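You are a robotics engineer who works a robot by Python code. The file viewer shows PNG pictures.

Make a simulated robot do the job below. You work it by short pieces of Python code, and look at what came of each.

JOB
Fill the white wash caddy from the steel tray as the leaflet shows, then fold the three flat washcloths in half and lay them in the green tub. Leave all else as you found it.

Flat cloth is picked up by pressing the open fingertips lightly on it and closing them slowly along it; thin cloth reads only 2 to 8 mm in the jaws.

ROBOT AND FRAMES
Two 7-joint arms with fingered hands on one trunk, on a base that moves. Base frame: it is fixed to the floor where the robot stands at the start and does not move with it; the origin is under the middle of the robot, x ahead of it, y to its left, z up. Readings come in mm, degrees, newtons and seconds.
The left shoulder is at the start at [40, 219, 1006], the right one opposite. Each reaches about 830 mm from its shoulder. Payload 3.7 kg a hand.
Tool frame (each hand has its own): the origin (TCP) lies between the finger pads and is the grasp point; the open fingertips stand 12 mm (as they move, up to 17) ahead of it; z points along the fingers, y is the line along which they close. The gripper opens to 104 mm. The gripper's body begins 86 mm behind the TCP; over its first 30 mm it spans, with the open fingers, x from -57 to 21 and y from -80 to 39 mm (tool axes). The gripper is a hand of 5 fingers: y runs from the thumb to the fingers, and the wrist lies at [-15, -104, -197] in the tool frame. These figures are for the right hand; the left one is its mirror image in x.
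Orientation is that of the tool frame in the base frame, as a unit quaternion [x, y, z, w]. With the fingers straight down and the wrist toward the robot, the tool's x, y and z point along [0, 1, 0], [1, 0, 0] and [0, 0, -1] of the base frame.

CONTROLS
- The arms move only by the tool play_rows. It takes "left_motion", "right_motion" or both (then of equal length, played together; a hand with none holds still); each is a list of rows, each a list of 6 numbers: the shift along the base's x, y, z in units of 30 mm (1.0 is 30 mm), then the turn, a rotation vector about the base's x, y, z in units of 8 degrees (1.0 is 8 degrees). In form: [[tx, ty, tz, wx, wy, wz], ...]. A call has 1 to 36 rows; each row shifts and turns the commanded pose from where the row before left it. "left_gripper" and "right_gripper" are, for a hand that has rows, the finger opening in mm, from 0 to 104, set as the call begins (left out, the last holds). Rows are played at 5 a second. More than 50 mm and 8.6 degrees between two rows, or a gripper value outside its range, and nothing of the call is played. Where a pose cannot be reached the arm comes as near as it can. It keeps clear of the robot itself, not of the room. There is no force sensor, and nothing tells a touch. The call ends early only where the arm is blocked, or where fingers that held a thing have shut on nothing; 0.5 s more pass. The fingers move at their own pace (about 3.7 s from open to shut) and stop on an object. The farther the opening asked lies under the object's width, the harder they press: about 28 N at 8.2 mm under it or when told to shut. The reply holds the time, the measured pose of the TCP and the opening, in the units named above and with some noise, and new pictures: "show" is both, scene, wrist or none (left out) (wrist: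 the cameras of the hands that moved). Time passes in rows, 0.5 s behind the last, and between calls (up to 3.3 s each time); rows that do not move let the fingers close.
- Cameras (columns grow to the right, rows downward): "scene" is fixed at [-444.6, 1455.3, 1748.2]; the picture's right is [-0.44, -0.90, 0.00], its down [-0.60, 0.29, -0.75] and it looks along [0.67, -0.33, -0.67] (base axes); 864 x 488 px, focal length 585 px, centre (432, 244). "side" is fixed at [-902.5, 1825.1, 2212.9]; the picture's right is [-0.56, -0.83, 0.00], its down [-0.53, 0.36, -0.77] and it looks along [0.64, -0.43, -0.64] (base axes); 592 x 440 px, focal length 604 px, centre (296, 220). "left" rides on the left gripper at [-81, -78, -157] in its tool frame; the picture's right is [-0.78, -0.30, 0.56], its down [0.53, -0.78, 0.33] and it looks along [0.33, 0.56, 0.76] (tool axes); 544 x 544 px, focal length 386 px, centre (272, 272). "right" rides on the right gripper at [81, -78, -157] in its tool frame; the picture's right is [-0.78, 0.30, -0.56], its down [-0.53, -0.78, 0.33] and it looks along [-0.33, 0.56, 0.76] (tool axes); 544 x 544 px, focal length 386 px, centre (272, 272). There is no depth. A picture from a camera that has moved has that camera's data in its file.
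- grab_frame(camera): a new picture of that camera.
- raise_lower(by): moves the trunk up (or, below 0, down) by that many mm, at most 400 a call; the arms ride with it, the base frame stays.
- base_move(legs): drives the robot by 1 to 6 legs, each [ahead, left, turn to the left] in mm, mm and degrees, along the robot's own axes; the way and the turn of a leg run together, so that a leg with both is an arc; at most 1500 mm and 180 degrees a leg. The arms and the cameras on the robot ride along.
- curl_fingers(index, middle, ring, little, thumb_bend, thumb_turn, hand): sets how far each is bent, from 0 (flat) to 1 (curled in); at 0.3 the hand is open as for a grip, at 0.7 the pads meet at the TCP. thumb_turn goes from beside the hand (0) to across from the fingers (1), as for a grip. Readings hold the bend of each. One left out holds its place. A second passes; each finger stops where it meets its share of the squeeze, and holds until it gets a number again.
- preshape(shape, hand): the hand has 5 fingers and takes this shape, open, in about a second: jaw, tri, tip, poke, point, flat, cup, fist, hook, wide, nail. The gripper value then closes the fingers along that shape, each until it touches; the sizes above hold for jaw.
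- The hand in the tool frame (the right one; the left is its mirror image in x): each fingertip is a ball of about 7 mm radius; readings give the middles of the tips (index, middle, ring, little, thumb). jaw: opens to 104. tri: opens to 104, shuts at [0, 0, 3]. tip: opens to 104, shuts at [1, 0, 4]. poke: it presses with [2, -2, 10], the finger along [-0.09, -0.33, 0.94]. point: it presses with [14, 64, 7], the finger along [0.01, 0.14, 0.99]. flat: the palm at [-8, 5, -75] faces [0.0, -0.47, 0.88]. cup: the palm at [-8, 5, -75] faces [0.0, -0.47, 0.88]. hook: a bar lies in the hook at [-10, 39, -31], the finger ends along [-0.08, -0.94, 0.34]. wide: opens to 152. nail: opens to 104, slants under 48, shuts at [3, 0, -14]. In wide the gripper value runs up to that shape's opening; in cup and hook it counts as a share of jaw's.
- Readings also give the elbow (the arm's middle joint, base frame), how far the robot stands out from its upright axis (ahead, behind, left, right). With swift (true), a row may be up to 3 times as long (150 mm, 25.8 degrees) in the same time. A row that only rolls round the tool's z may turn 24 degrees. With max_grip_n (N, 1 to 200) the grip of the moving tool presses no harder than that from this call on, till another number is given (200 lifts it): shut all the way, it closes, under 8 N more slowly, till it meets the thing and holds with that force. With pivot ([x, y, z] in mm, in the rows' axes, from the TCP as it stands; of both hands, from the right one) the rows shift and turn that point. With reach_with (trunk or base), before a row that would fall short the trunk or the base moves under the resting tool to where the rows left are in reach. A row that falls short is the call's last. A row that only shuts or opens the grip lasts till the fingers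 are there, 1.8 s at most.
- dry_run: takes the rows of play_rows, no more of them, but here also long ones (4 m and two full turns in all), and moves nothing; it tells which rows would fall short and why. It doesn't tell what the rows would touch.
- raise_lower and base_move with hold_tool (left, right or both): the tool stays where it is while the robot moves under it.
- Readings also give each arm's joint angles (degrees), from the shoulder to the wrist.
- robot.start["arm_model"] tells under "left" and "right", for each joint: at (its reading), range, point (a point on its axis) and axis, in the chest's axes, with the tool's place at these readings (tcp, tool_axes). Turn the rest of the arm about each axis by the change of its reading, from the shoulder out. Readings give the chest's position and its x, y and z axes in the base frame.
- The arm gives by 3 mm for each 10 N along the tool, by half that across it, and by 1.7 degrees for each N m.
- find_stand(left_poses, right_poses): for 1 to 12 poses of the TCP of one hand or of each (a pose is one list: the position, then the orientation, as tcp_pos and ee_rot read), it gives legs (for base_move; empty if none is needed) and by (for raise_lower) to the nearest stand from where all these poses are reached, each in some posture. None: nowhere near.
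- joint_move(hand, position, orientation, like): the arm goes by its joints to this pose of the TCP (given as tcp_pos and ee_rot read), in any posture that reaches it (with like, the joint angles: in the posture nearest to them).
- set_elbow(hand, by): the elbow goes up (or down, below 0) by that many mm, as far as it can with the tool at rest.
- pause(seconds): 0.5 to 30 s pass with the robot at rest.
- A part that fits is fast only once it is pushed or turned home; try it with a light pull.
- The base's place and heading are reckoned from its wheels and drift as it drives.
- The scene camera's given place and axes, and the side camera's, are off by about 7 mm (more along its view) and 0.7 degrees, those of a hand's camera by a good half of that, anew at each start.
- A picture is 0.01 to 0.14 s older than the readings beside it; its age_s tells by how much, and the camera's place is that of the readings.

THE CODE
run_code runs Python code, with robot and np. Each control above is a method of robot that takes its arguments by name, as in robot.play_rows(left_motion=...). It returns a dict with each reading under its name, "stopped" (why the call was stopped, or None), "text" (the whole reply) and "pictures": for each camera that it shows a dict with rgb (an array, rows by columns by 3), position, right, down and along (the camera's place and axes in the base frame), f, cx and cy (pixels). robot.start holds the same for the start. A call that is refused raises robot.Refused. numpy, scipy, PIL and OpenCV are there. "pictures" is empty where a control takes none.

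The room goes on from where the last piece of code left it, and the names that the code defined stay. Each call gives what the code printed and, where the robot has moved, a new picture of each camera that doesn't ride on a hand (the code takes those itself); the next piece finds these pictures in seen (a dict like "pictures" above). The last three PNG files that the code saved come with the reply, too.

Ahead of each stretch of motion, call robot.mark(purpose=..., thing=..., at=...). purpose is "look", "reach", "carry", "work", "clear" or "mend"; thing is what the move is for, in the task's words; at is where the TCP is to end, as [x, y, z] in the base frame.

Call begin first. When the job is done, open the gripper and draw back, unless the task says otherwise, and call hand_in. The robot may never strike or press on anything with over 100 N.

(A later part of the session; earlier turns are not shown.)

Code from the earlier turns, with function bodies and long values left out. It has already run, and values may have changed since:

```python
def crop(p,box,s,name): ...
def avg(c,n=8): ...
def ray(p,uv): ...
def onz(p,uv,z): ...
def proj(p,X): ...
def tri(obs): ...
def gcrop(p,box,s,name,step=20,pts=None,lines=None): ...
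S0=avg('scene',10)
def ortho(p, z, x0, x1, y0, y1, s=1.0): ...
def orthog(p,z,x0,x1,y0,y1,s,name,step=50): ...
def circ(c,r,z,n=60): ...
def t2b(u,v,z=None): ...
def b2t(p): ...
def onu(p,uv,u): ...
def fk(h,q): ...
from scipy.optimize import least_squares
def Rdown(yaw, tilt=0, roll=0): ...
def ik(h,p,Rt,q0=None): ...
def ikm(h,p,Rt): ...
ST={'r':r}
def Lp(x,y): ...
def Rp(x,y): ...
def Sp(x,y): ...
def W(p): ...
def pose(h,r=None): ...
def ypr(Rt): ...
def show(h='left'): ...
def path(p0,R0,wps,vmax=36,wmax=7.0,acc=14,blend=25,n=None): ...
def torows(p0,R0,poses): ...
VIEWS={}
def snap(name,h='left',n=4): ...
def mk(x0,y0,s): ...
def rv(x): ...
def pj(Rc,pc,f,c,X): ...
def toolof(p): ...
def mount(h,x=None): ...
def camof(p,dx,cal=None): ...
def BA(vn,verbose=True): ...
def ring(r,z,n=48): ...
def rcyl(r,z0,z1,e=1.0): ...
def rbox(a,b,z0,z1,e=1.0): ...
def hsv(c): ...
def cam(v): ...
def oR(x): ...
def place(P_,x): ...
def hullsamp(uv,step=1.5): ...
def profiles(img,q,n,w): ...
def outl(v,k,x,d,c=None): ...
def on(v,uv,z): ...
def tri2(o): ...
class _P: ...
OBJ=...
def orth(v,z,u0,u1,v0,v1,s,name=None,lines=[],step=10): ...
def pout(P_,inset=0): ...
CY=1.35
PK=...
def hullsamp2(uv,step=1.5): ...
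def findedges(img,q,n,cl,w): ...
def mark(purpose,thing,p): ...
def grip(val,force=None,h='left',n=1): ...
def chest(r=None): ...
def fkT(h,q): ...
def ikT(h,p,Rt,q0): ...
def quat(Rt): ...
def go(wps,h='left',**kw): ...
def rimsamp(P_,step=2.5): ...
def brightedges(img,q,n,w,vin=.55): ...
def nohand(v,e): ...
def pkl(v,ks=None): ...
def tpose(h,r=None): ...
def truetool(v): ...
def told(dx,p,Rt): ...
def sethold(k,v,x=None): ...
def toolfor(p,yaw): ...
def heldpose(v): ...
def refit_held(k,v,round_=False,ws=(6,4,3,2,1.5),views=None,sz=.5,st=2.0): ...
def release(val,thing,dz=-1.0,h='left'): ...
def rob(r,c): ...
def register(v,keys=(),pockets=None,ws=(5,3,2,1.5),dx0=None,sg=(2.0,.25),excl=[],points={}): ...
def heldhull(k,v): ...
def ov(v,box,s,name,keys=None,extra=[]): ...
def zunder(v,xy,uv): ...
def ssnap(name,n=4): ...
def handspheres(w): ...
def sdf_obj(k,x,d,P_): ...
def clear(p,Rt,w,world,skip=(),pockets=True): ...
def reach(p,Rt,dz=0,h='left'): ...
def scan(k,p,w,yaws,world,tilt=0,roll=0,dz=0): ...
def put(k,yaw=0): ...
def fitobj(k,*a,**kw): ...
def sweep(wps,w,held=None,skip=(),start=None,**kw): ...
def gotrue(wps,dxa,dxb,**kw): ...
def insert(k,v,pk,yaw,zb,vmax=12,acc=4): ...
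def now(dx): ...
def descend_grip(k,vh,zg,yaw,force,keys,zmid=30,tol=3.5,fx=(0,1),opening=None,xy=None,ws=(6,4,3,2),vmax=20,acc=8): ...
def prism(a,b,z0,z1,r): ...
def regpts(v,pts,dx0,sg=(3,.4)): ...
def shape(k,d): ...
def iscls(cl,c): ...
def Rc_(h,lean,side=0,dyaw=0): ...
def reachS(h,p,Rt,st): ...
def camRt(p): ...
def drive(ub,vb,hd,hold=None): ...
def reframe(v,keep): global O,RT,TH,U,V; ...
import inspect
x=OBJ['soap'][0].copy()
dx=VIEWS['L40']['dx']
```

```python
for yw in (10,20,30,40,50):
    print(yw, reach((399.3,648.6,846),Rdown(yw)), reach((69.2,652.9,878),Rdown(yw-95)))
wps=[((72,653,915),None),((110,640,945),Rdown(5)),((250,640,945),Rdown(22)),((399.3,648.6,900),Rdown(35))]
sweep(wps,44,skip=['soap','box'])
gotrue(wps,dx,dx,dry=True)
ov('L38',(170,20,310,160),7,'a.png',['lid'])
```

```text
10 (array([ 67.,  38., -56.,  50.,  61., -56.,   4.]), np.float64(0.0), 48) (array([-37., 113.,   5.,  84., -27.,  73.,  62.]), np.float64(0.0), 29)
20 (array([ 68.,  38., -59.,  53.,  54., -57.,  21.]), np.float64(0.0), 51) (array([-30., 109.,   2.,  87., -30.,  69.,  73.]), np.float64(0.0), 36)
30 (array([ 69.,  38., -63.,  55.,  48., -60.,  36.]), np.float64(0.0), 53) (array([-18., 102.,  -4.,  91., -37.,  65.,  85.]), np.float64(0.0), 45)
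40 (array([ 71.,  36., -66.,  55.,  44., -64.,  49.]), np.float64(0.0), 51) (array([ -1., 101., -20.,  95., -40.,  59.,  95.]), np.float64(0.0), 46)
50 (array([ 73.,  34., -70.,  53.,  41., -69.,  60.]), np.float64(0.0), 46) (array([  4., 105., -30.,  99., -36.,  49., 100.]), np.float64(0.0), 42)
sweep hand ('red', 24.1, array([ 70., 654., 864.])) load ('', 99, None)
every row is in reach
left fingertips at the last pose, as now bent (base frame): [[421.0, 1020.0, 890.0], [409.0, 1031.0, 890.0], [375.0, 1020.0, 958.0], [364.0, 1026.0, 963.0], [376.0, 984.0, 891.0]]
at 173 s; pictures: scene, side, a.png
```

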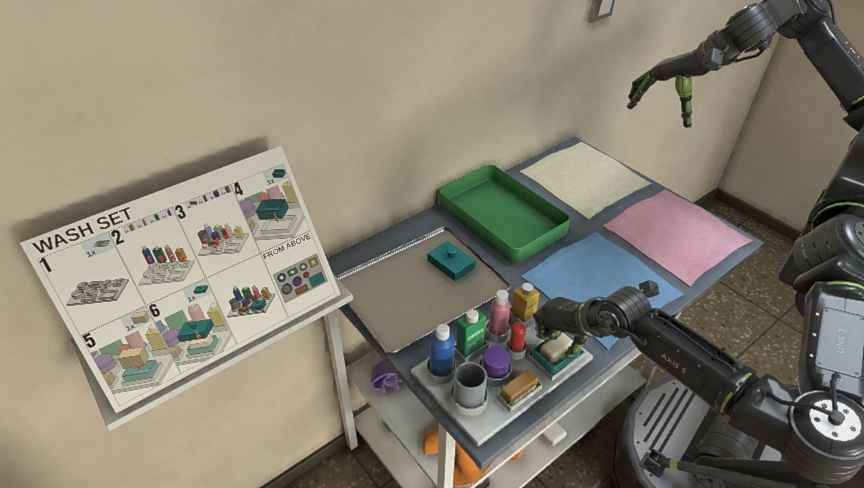

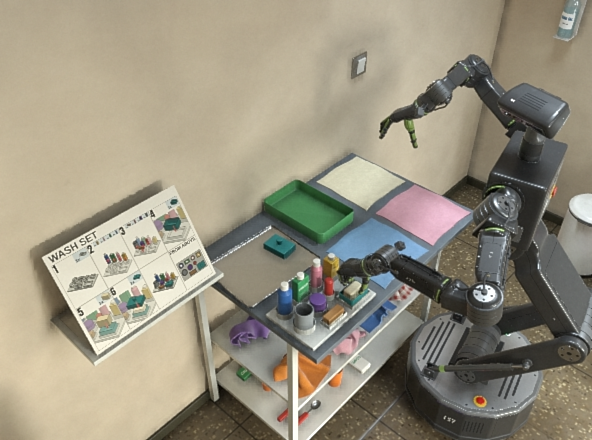

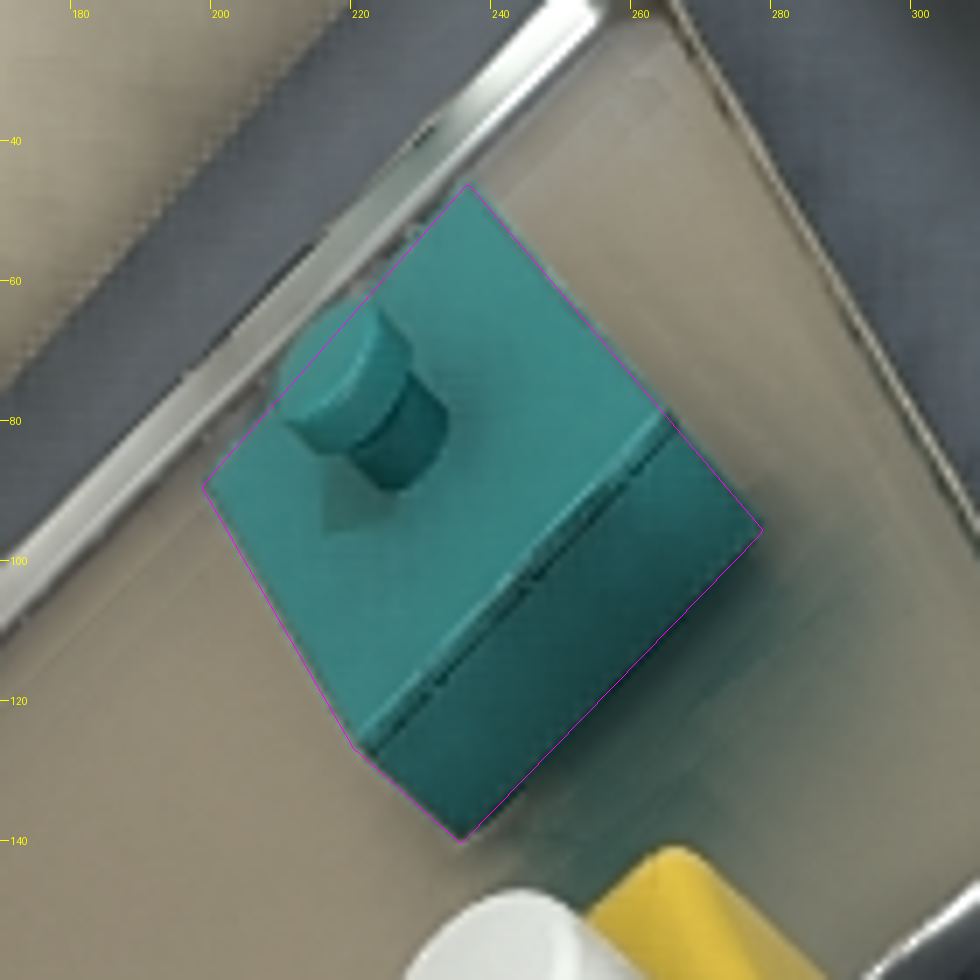

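```python
gotrue([((70,653,900),None),((69,653,885),Rdown(-52))],dx,dx,dry=True)
mark('reach','soap box lid',(399.3,648.6,846))
wps=[((72,653,915),None),((110,640,942),Rdown(6)),((250,640,942),Rdown(26)),((399.3,648.6,888),Rdown(45))]
if sweep(wps,44,skip=['soap','box'])>12:
    gotrue(wps,dx,dx,grip=44)
    snap('L41'); register('L41',['lid'],pockets=[],dx0=dx,sg=(3,.3))
    ov('L41',(0,0,544,544),1.8,'a.png',['lid'])
```

```text
every row is in reach
left fingertips at the last pose, as now bent (base frame): [[87.0, 919.0, 876.0], [98.0, 932.0, 876.0], [84.0, 966.0, 943.0], [90.0, 976.0, 948.0], [49.0, 962.0, 876.0]]
sweep hand ('talc', 21.7, array([202., 640., 942.])) load ('', 99, None)
left tcp [396.1 652.2 882.4] ypr [45.5 -0.4 -0.1] open 42.5 q [  97.   37. -115.   57.   73.  -55.   64.] elb [  25.  591. 1150.] chest z 1125.1 stopped None
reg L41 [ 3.57 -7.2   2.91  0.39  0.05 -0.56] n 103 med 0.21
at 177 s; pictures: scene, side, a.png
```

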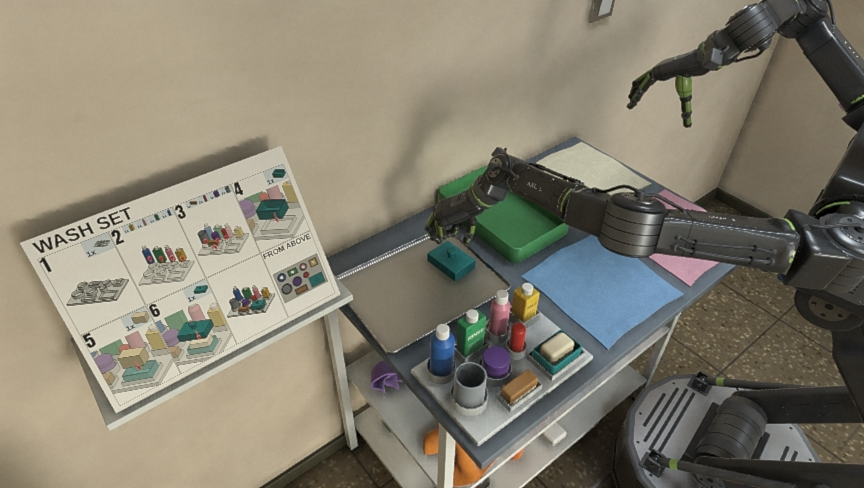

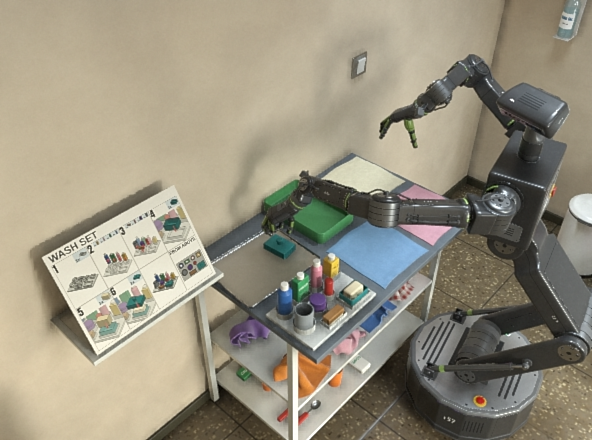

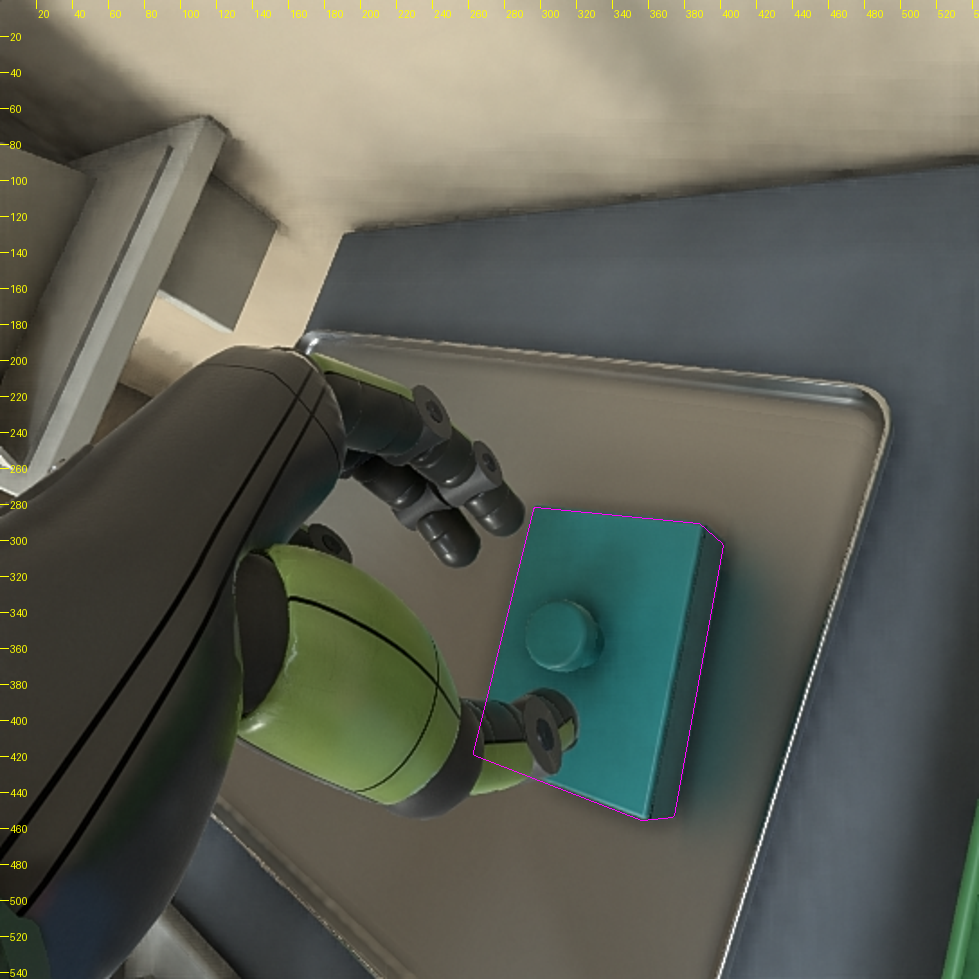

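```python
X=tri2([('L41',(309,353)),('L38',(216.7,72.3))]); print(X)
def circ(c,r,z,n=40):
    t=np.linspace(0,2*np.pi,n); return np.stack([c[0]+r*np.cos(t),c[1]+r*np.sin(t),np.full(n,z)],-1)
c=OBJ['lid'][0][:2]
def knob(v,c=c,zt=X[2]): return [pj(*cam(v),circ(c,10,zt)),pj(*cam(v),circ(c,10,zt-8)),pj(*cam(v),circ(c,7,830.3))]
ov('L41',(270,310,360,400),9,'a.png',['lid'],extra=knob('L41'))
ov('L38',(190,45,260,115),11,'b.png',['lid'],extra=knob('L38'))
```

```text
[399.38368601 648.35442406 849.29701857]
at 177 s; pictures: a.png, b.png
```

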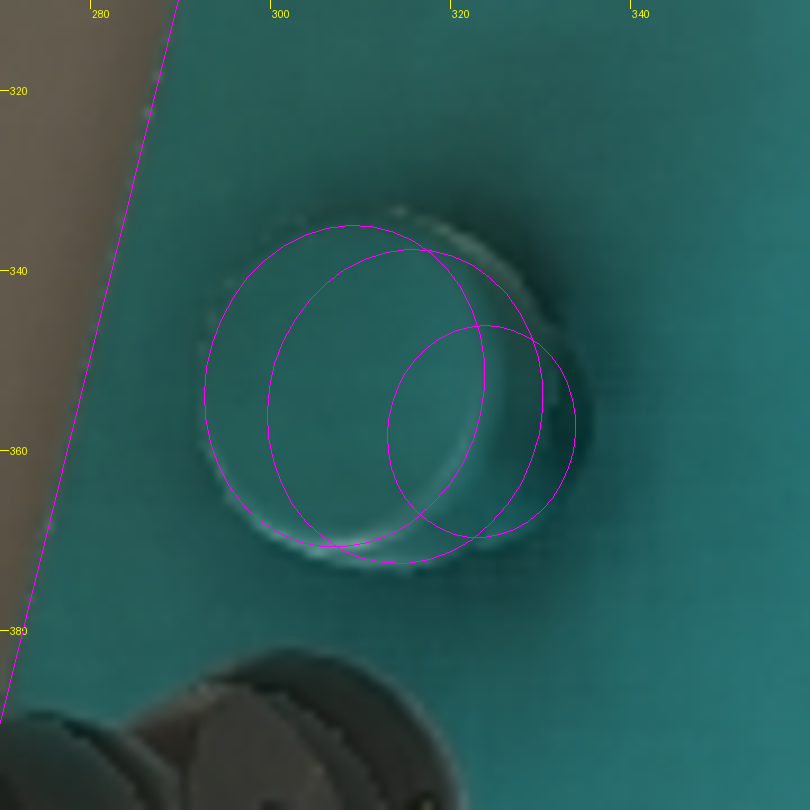

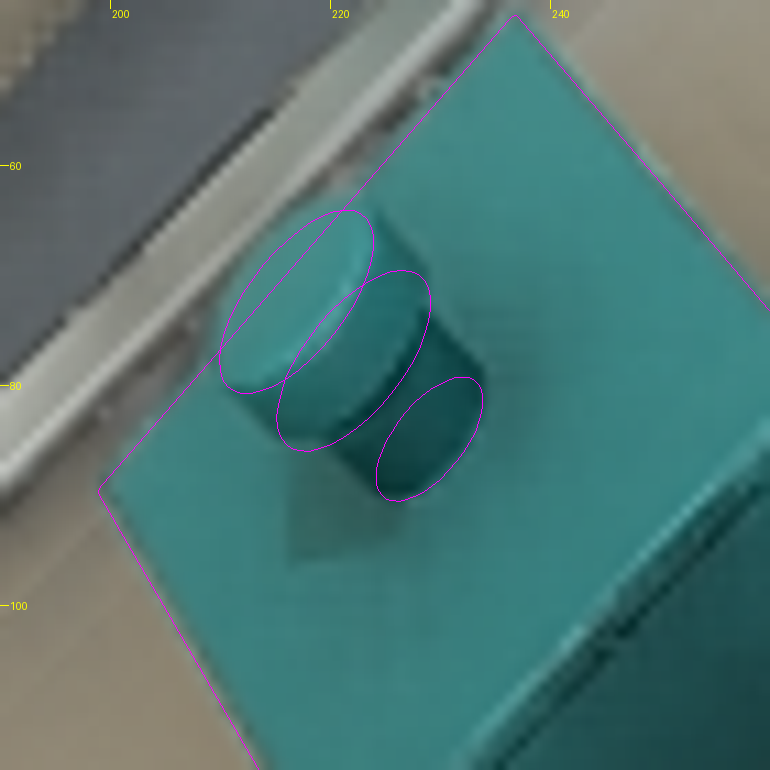

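```python
dx=VIEWS['L41']['dx']; c=OBJ['lid'][0][:2]
go([told(dx,(c[0],c[1],866),Rdown(45)),told(dx,(c[0],c[1],847.5),None)],vmax=16,acc=7,blend=8,grip=36)
snap('L42',n=2); register('L42',['lid'],pockets=[],dx0=dx,sg=(1,.2))
pt,Rt=truetool('L42'); off=Rt.T@(np.r_[c,847.5]-pt); print(off.round(1))
if np.abs(off).max()<3:
    grip(0,9)
    snap('L43'); VIEWS['L43']['dx']=VIEWS['L42']['dx']
    xx,_=fitobj('lid',*OBJ['lid'],['L43'],(0,1,3),ws=(6,4,3,2)); print(xx); OBJ['lid']=(xx,OBJ['lid'][1]); sethold('lid','L43')
    ov('L43',(120,160,480,520),2.6,'a.png',['lid'])
```

```text
left tcp [395.1 656.  844.6] ypr [45.9 -0.  -0.4] open 36.3 q [  94.   36. -118.   56.   71.  -50.   68.] elb [  29.  588. 1134.] chest z 1125.9 stopped None
reg L42 [ 3.6  -6.87  2.37  0.38  0.04 -0.53] n 65 med 0.25
[-0.6 -0.2 -0.6]
left tcp [395.  656.3 844.4] ypr [45.9 -0.  -0.4] open 14.3 q [  94.   36. -118.   56.   71.  -50.   68.] elb [  29.  588. 1134.] chest z 1125.9 stopped None
[[-9.5, 14.2, 3.9], [8.1, 13.4, 3.8], [24.9, -6.7, -61.2], [36.2, -7.9, -66.2], [-0.1, -16.1, 2.9]]
lid [399.6 649.  806.    3.8   0.    0. ] [90.9 64.2 24.3] n 187 med 0.26
[399.64552796 648.99001005 806.           3.78879109   0.           0.        ]
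hold [-0.8  0.1 40.7]
at 179 s; pictures: scene, side, a.png
```

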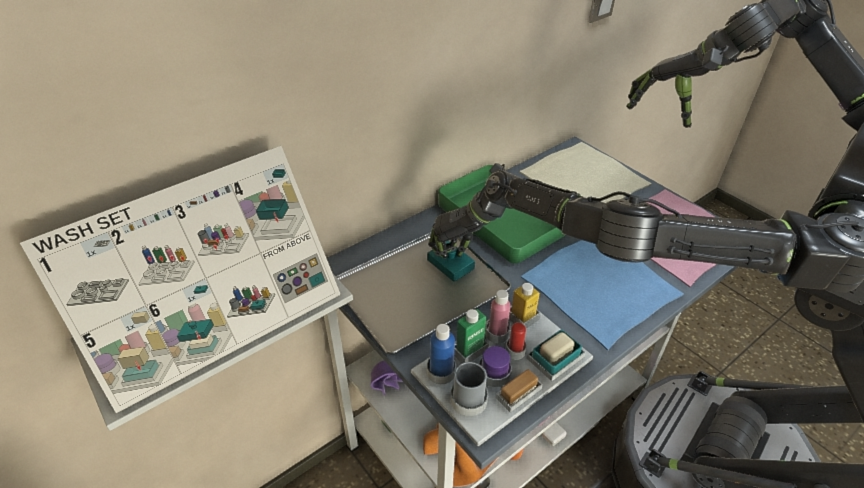

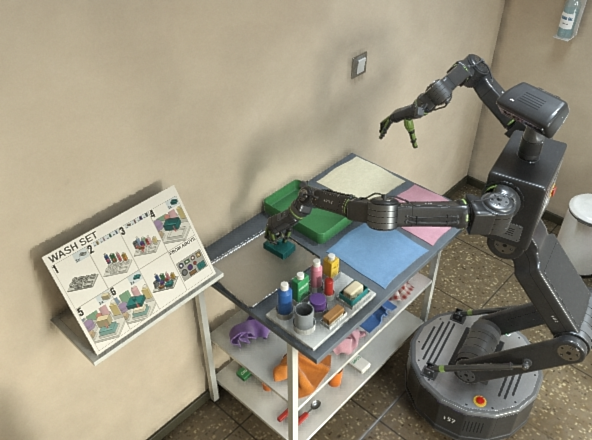

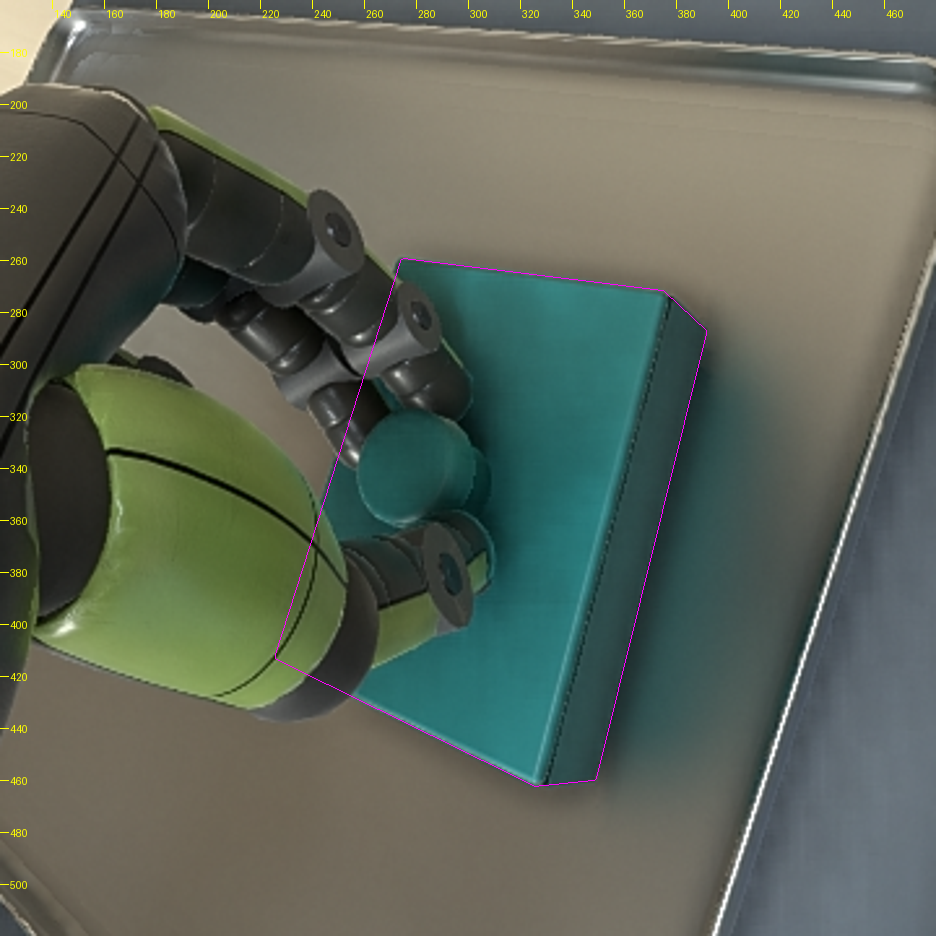

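```python
dxa=VIEWS['L43']['dx']; now(dxa); dxb=np.array([3.5,-4,4,.2,0,-.4])
pe,Re=toolfor((69.2,652.9,868),-88.5); print(pe,ypr(Re))
wps=[((398,646,885),None),((340,622,960),Rdown(28)),((250,612,970),Rdown(3)),((110,618,970),Rdown(-36)),((pe[0],pe[1]-8,945),Re),(pe,Re)]
cl=sweep(wps,15,held='lid',skip=['soap','box'])
gotrue(wps,dxa,dxb,dry=True)
```

```text
[ 69.66082613 653.70002503 908.73350774] [-46.9537044    0.2505308   -0.14266583]
sweep hand ('talc', 49.9, array([193., 614., 970.])) load ('red', 13.8, array([ 70., 654., 909.]))
every row is in reach
left fingertips at the last pose, as now bent (base frame): [[79.0, 928.0, 901.0], [88.0, 943.0, 901.0], [81.0, 968.0, 966.0], [86.0, 978.0, 971.0], [59.0, 953.0, 902.0]]
at 179 s; pictures: scene, side
```

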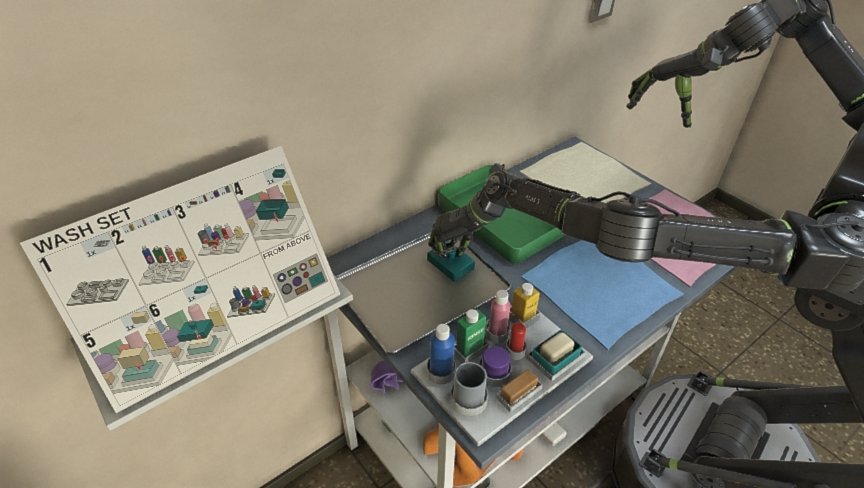

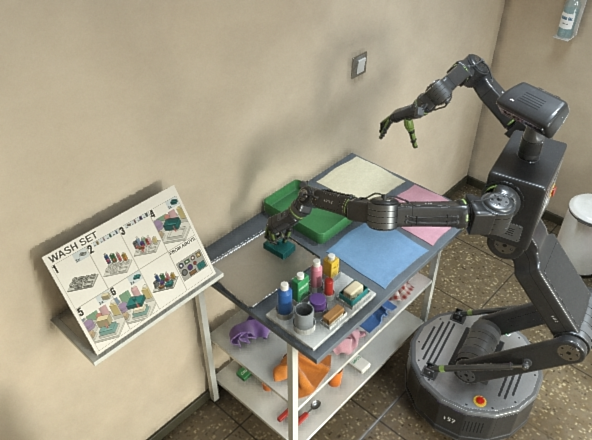

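```python
mark('carry','soap box lid',pe-[0,0,30])
gotrue(wps,dxa,dxb)
snap('L44'); register('L44',['talc','brush'],dx0=dxb,sg=(3,.3),excl=[heldhull('lid','L44')] if 0 else [])
OBJ['lid']=(heldpose('L44'),OBJ['lid'][1]); print(OBJ['lid'][0].round(1))
ov('L44',(0,0,544,544),1.9,'a.png',['lid','box','talc','soap'],extra=pkl('L44'))
```

```text
left tcp [ 65.7 656.9 904.9] ypr [-46.8   0.2  -0.4] open 13.4 q [ 114.   97. -115.   98.  120.  -70.  -64.] elb [-279.  669. 1110.] chest z 1125.5 stopped None
reg L44 [ 4.89 -3.36  2.78  0.19  0.03 -0.41] n 55 med 0.27
[ 70.1 652.8 867.  -88.8  -0.2   0.1]
at 184 s; pictures: scene, side, a.png
```

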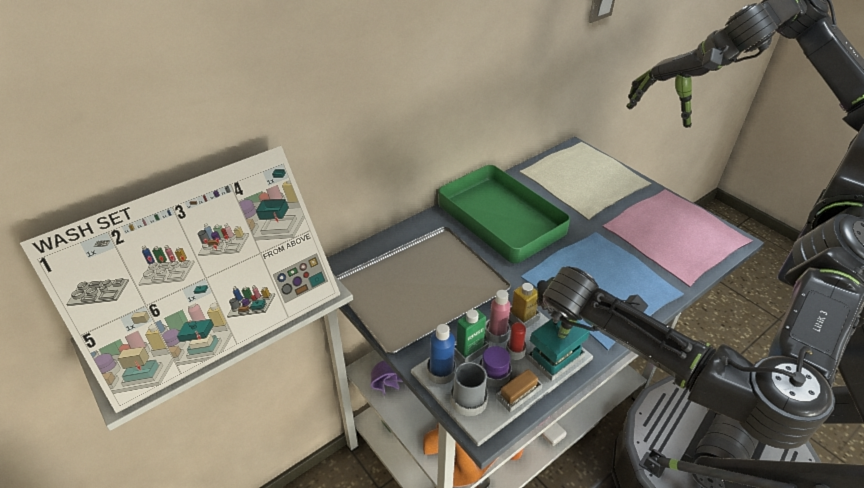

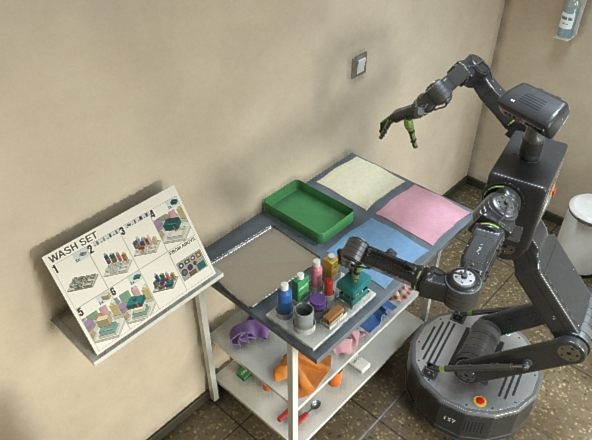

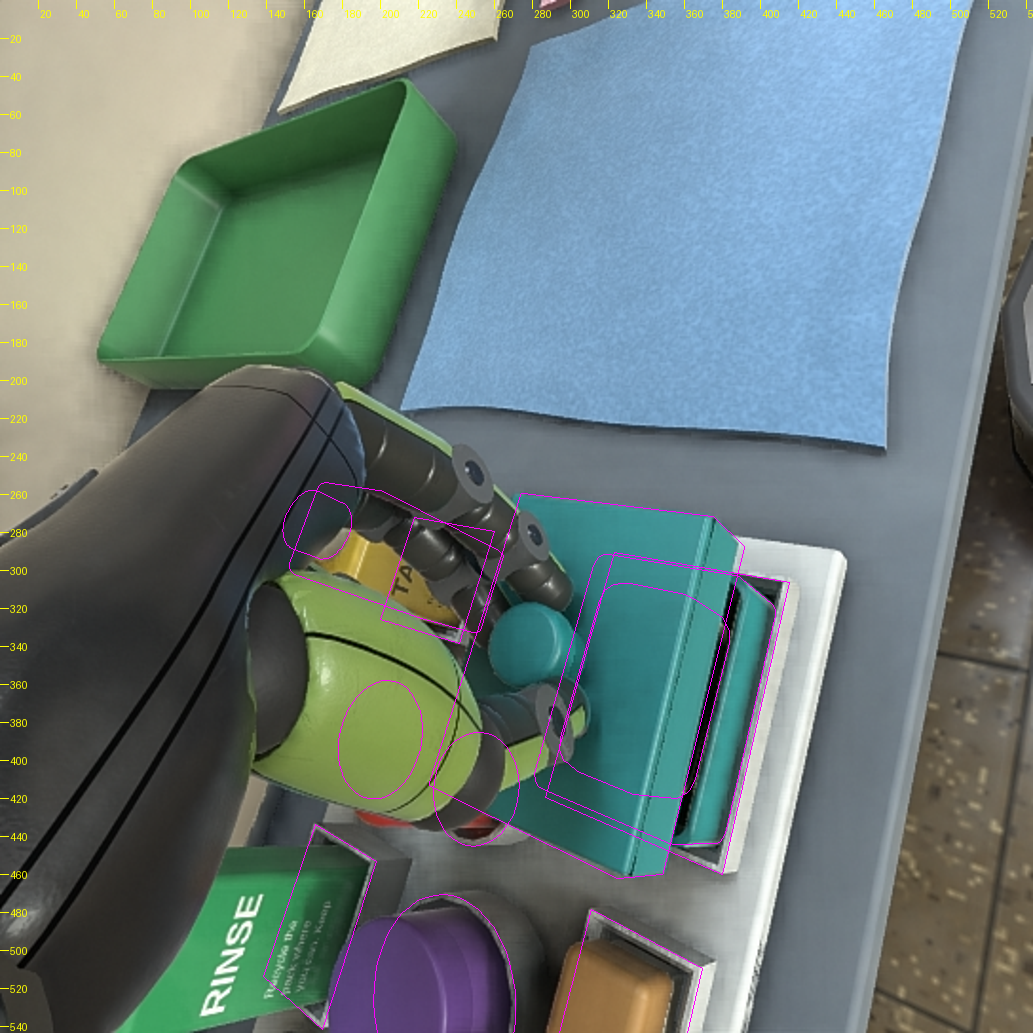

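```python
H=np.vstack(heldhull('lid','L44'))
register('L44',['brush','purple','green'],dx0=VIEWS['L44']['dx'],sg=(2,.25),excl=[heldhull('lid','L44')[0]])
refit_held('lid','L44')
ov('L44',(300,250,460,544),3.6,'a.png',['lid','box','brush'],extra=pkl('L44'))
gcrop(VIEWS['L44'],(300,250,460,544),3.6,'b.png')
print(PK['box'] if 'box' in PK else PK)
```

```text
reg L44 [ 4.76 -3.67  2.7   0.24  0.05 -0.6 ] n 101 med 0.4
lid [ 71.3 652.7 866.8 -87.5   3.3   0.5] [90.9 64.2 24.3] n 231 med 0.24
pred [ 69.9 652.5 866.9 -89.   -0.2   0.1]
hold [ 0.4  0.8 40.9]
[69.3, 652.9, 827, 66, 91.7, 1.35]
at 184 s; pictures: a.png, b.png
```

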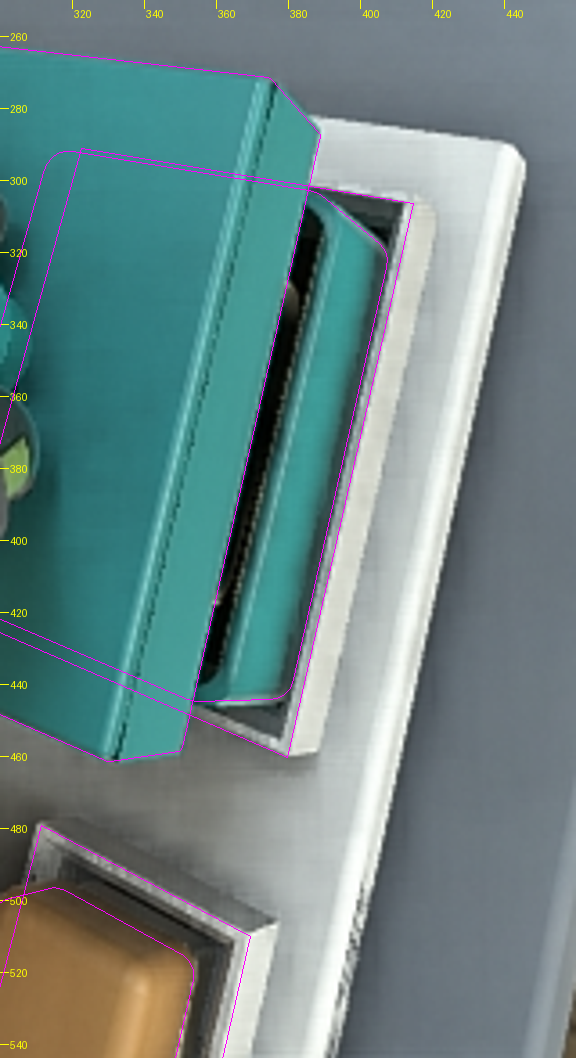

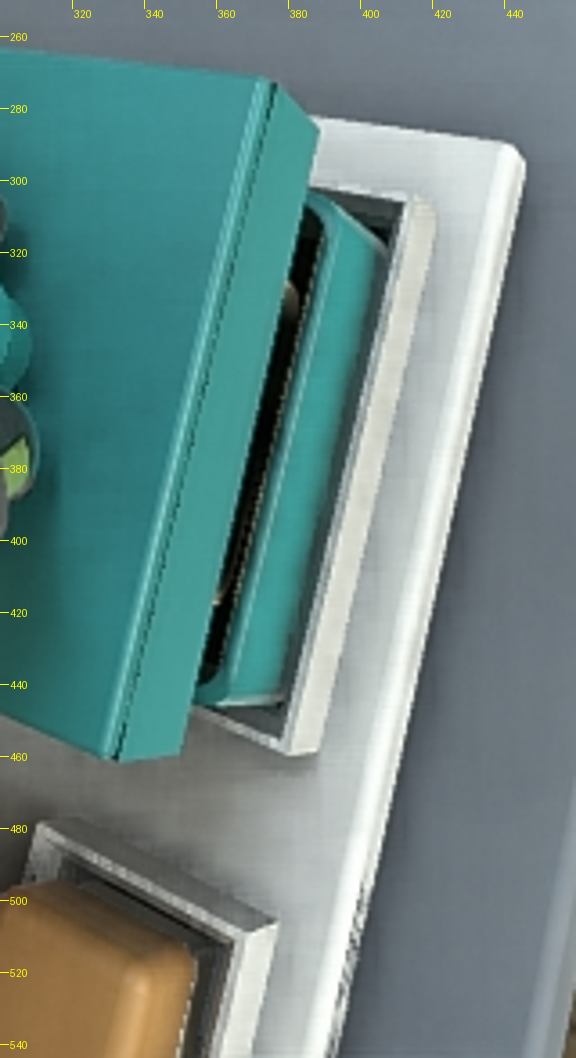

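```python
dx=VIEWS['L44']['dx']
a,Ra=toolfor((69.4,653.5,862),-88.5); b,_=toolfor((69.4,653.5,838),-88.5); print(a,b,ypr(Ra))
go([told(dx,a,Ra),told(dx,b,Ra)],vmax=7,acc=4,blend=1)
snap('L45'); register('L45',['brush','purple','green'],dx0=dx,sg=(1.5,.2),excl=[heldhull('lid','L45')[0]] if 'dx' in VIEWS['L45'] else [])
refit_held('lid','L45')
ov('L45',(240,230,470,544),3.2,'a.png',['lid','box','brush'],extra=pkl('L45'))
```

```text
[ 70.9698072  654.34957634 902.85800492] [ 70.9698072  654.34957634 878.85800492] [-48.46999907  -1.7173831   -2.99080457]
left tcp [ 67.  658.5 877.8] ypr [-47.6  -1.5  -2.9] open 13.9 q [ 110.   94. -118.   95.  122.  -68.  -66.] elb [-264.  673. 1116.] chest z 1125.6 stopped None
reg L45 [ 4.65 -4.13  3.37  0.26 -0.   -0.58] n 73 med 0.44
lid [ 68.3 653.  840.6 -88.4  -3.   -0.3] [90.9 64.2 24.3] n 194 med 0.23
pred [ 70.2 653.5 840.3 -88.2   0.4   0.2]
hold [-1.4 -0.  40.7]
at 185 s; pictures: scene, side, a.png
```

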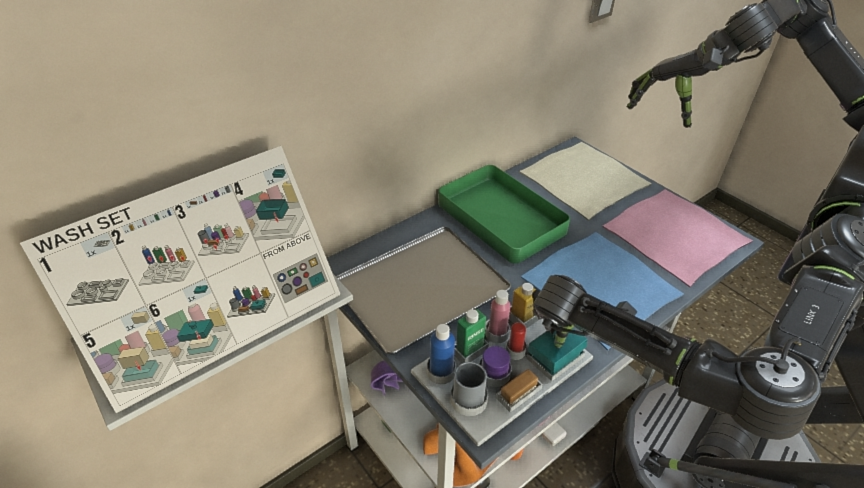

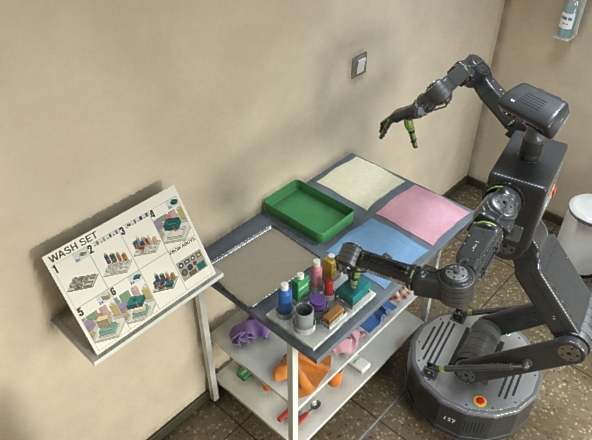

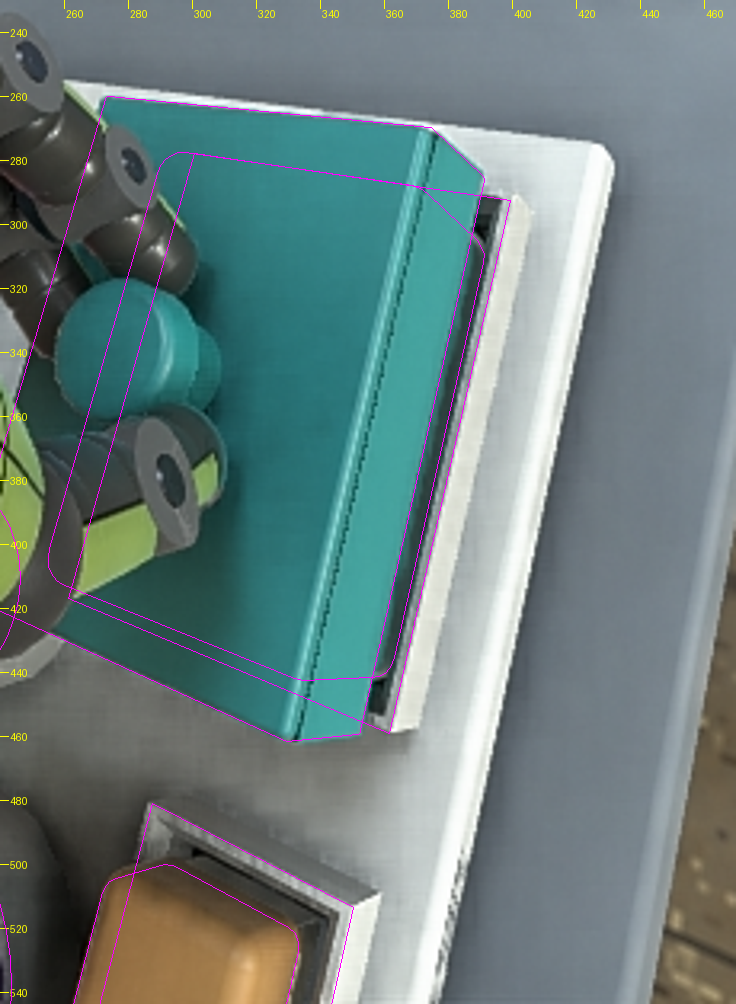

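```python
dx=VIEWS['L45']['dx']
b,Rb=toolfor((69.4,653.4,835.5),-88.5); print(b,ypr(Rb))
go([told(dx,b,Rb)],vmax=4,acc=3,blend=1)
snap('L46'); VIEWS['L46']['dx']=dx; register('L46',['brush','purple','green'],dx0=dx,sg=(1.5,.2),excl=[heldhull('lid','L46')[0]])
refit_held('lid','L46',sz=2)
ov('L46',(240,230,470,544),3.2,'a.png',['lid','brush'],extra=pkl('L46')); print(ST['r']['left_fingertips'])
```

```text
[ 70.48977129 654.36903709 876.19009279] [-48.27348024   0.03281338  -0.14283399]
left tcp [ 66.  658.3 873.7] ypr [-47.6   0.   -0.7] open 14.3 q [ 110.   96. -118.   96.  122.  -66.  -68.] elb [-272.  671. 1113.] chest z 1125.6 stopped None
reg L46 [ 4.55 -4.3   4.15  0.29 -0.04 -0.58] n 66 med 0.47
lid [ 64.7 652.8 839.  -88.5  -3.4   0.5] [90.9 64.2 24.3] n 259 med 0.05
pred [ 69.2 652.8 837.3 -88.4  -0.3  -0.1]
hold [-4.7 -3.  39. ]
[[-8.5, 12.9, 3.6], [9.0, 13.3, 3.4], [25.4, -3.7, -66.2], [37.0, -5.6, -70.2], [-0.1, -16.1, 2.9]]
at 186 s; pictures: scene, side, a.png
```

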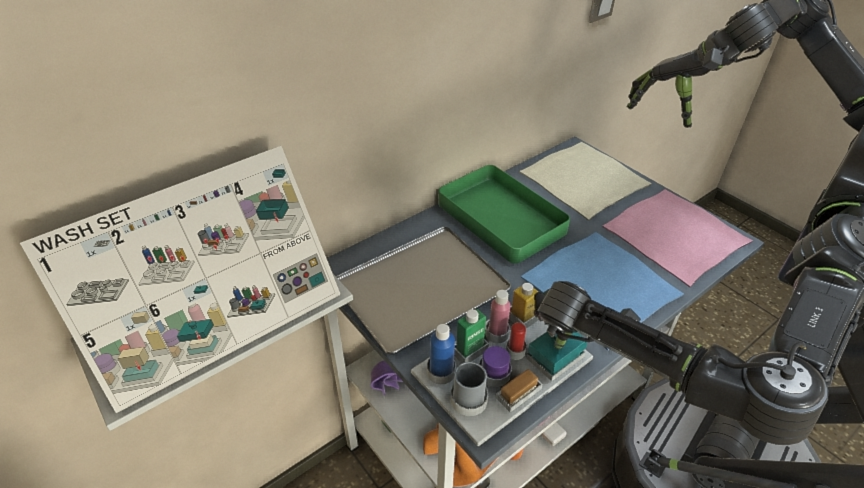

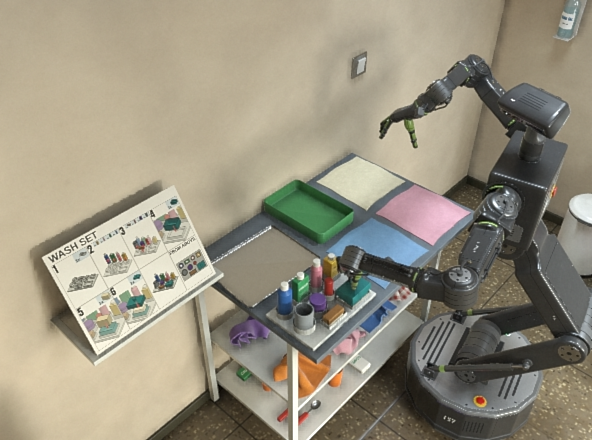

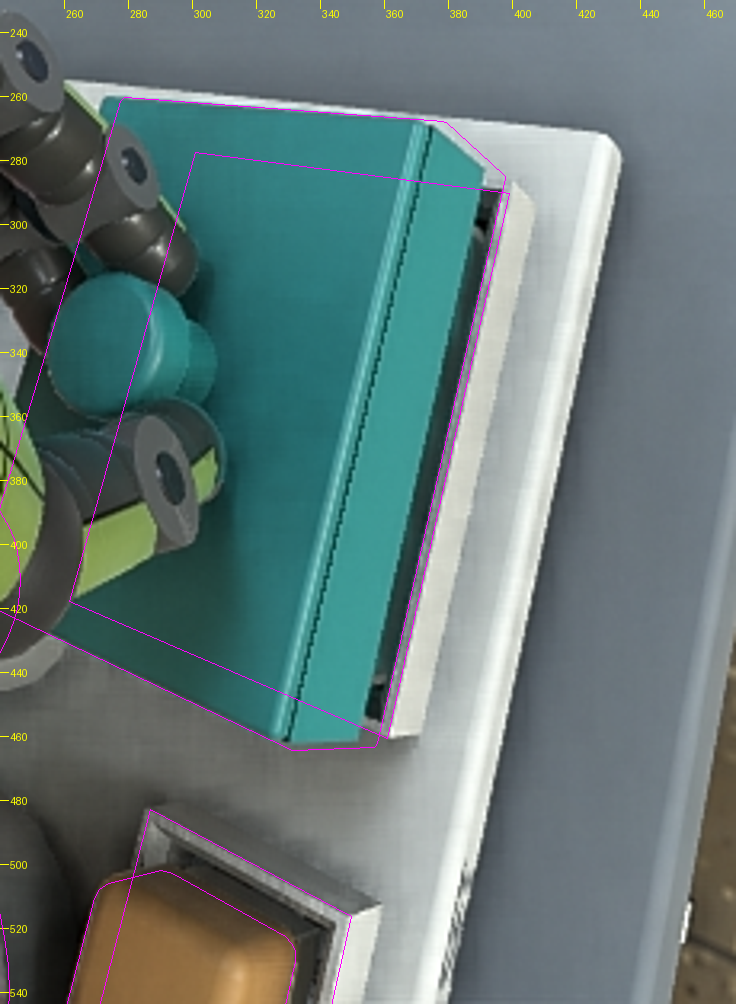

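```python
def lidfit(v,uvs,x0=None):
    d=OBJ['lid'][1]; a,b,h=d[0]/2,d[1]/2,d[2]
    L=dict(frt=(a,b,h),nrt=(a,-b,h),nrb=(a,-b,0),nlb=(-a,-b,0),nlt=(-a,-b,h),knob=(0,0,43.3))
    x0=np.array([69.4,653,838,-88.5,0,0]) if x0 is None else x0
    def f(x): return np.concatenate([pj(*cam(v),place(np.array([L[k]],float),x)[0])-uv for k,uv in uvs.items()])
    s=least_squares(f,x0); print(v,s.x.round(1),s.fun.round(1)); return s.x
x=lidfit('L46',dict(frt=(271.7,260.3),nrt=(374.5,268.8),nrb=(391,284.7),nlb=(352,460),nlt=(328.7,461.7)))
x5=lidfit('L45',dict(frt=(272.5,260),nrt=(375,270),nrb=(391.3,285.5),nlb=(352.5,459),nlt=(331.5,461.3)))
OBJ['lid']=(x,OBJ['lid'][1]); sethold('lid','L46')
ov('L46',(240,230,470,544),3.2,'a.png',['lid','brush'],extra=pkl('L46'))
ssnap('S9'); VIEWS['S9']['cT']=S0['cT']
ov('S9',(505,300,625,400),8,'b.png',['lid'])
print([k for k in VIEWS])
```

```text
L46 [ 69.2 653.  838.  -88.1  -0.9   0.4] [ 0.6 -0.2 -0.3  0.1 -0.4 -0.3 -0.4  0.2  0.4  0.1]
L45 [ 69.  652.9 839.8 -88.2  -2.4  -0.4] [ 0.2  0.2  0.4  0.1 -0.5 -0.5  0.   0.  -0.2  0.1]
hold [-1.2 -0.1 39.9]
['L1', 'R1', 'L2', 'L3', 'L4', 'S0', 'D0', 'L5', 'L6', 'S1', 'L7', 'L8', 'L9', 'L10', 'L11', 'L12', 'L12a', 'L12b', 'L13', 'L14', 'L15', 'S2', 'L15a', 'L15b', 'L16', 'S3', 'L17', 'L18', 'L18a', 'L18b', 'L19', 'L20', 'L21', 'L21a', 'L21b', 'L22', 'S4', 'L23', 'L24', 'L24a', 'L24b', 'L25', 'L26', 'L27', 'L27a', 'L27b', 'L28', 'L29', 'L30', 'L30a', 'L30b', 'L31', 'S5', 'L32', 'L33', 'L33a', 'L33b', 'L34', 'L35', 'L36', 'L36a', 'L36b', 'L37', 'L38', 'L39', 'L40', 'L41', 'L42', 'L43', 'L44', 'L45', 'L46', 'S9']
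at 186 s; pictures: a.png, b.png
```

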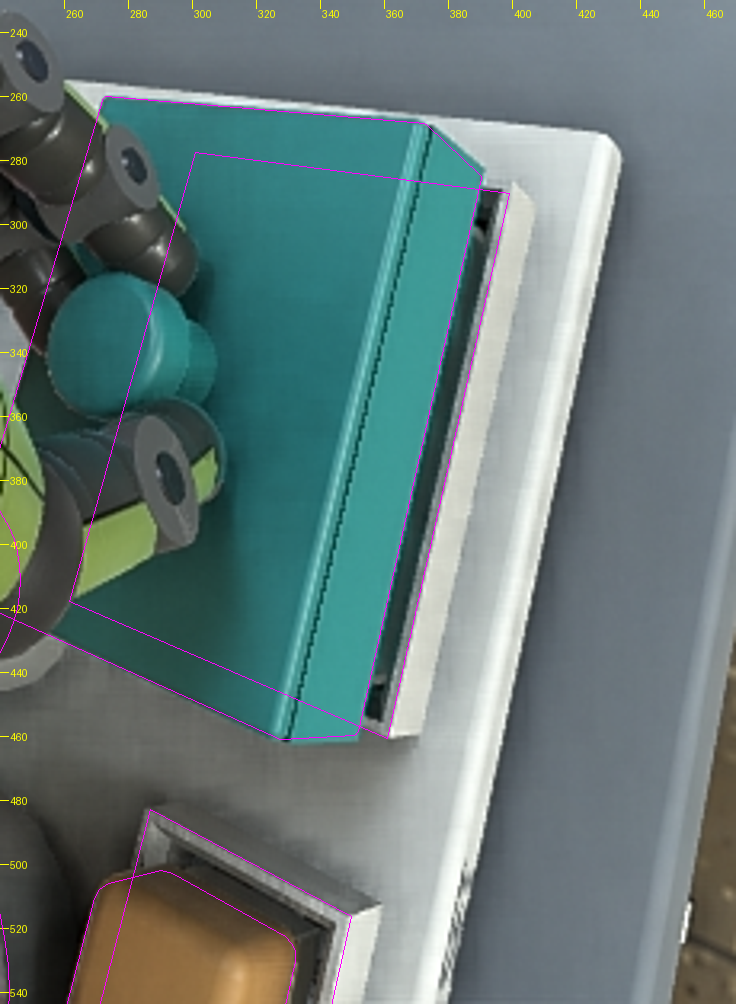

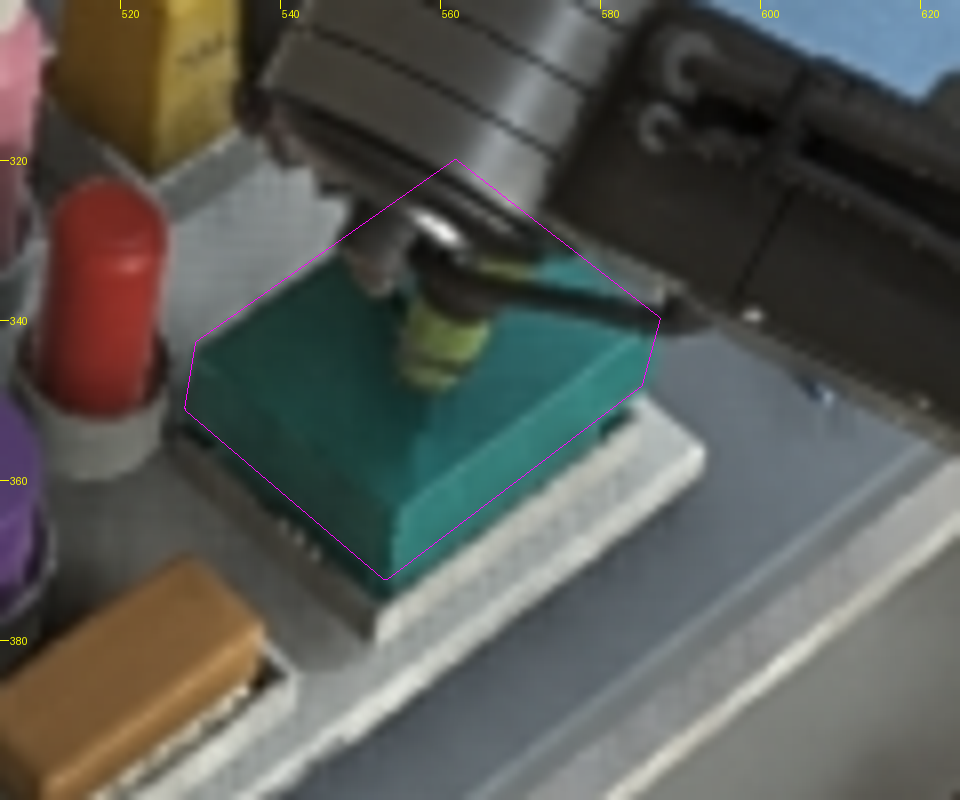

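```python
release(34,'soap box lid',dz=0.5)
snap('L47'); VIEWS['L47']['dx']=VIEWS['L46']['dx']
ov('L47',(240,230,470,544),3.2,'a.png',['lid','brush'],extra=pkl('L47'))
gcrop(VIEWS['L47'],(0,0,544,544),1.8,'b.png')
```

```text
left tcp [ 65.9 658.7 872.5] ypr [-47.6  -0.2  -0.8] open 37.6 q [ 110.   96. -118.   96.  122.  -66.  -68.] elb [-272.  671. 1113.] chest z 1125.6 stopped None
at 187 s; pictures: scene, side, a.png, b.png
```

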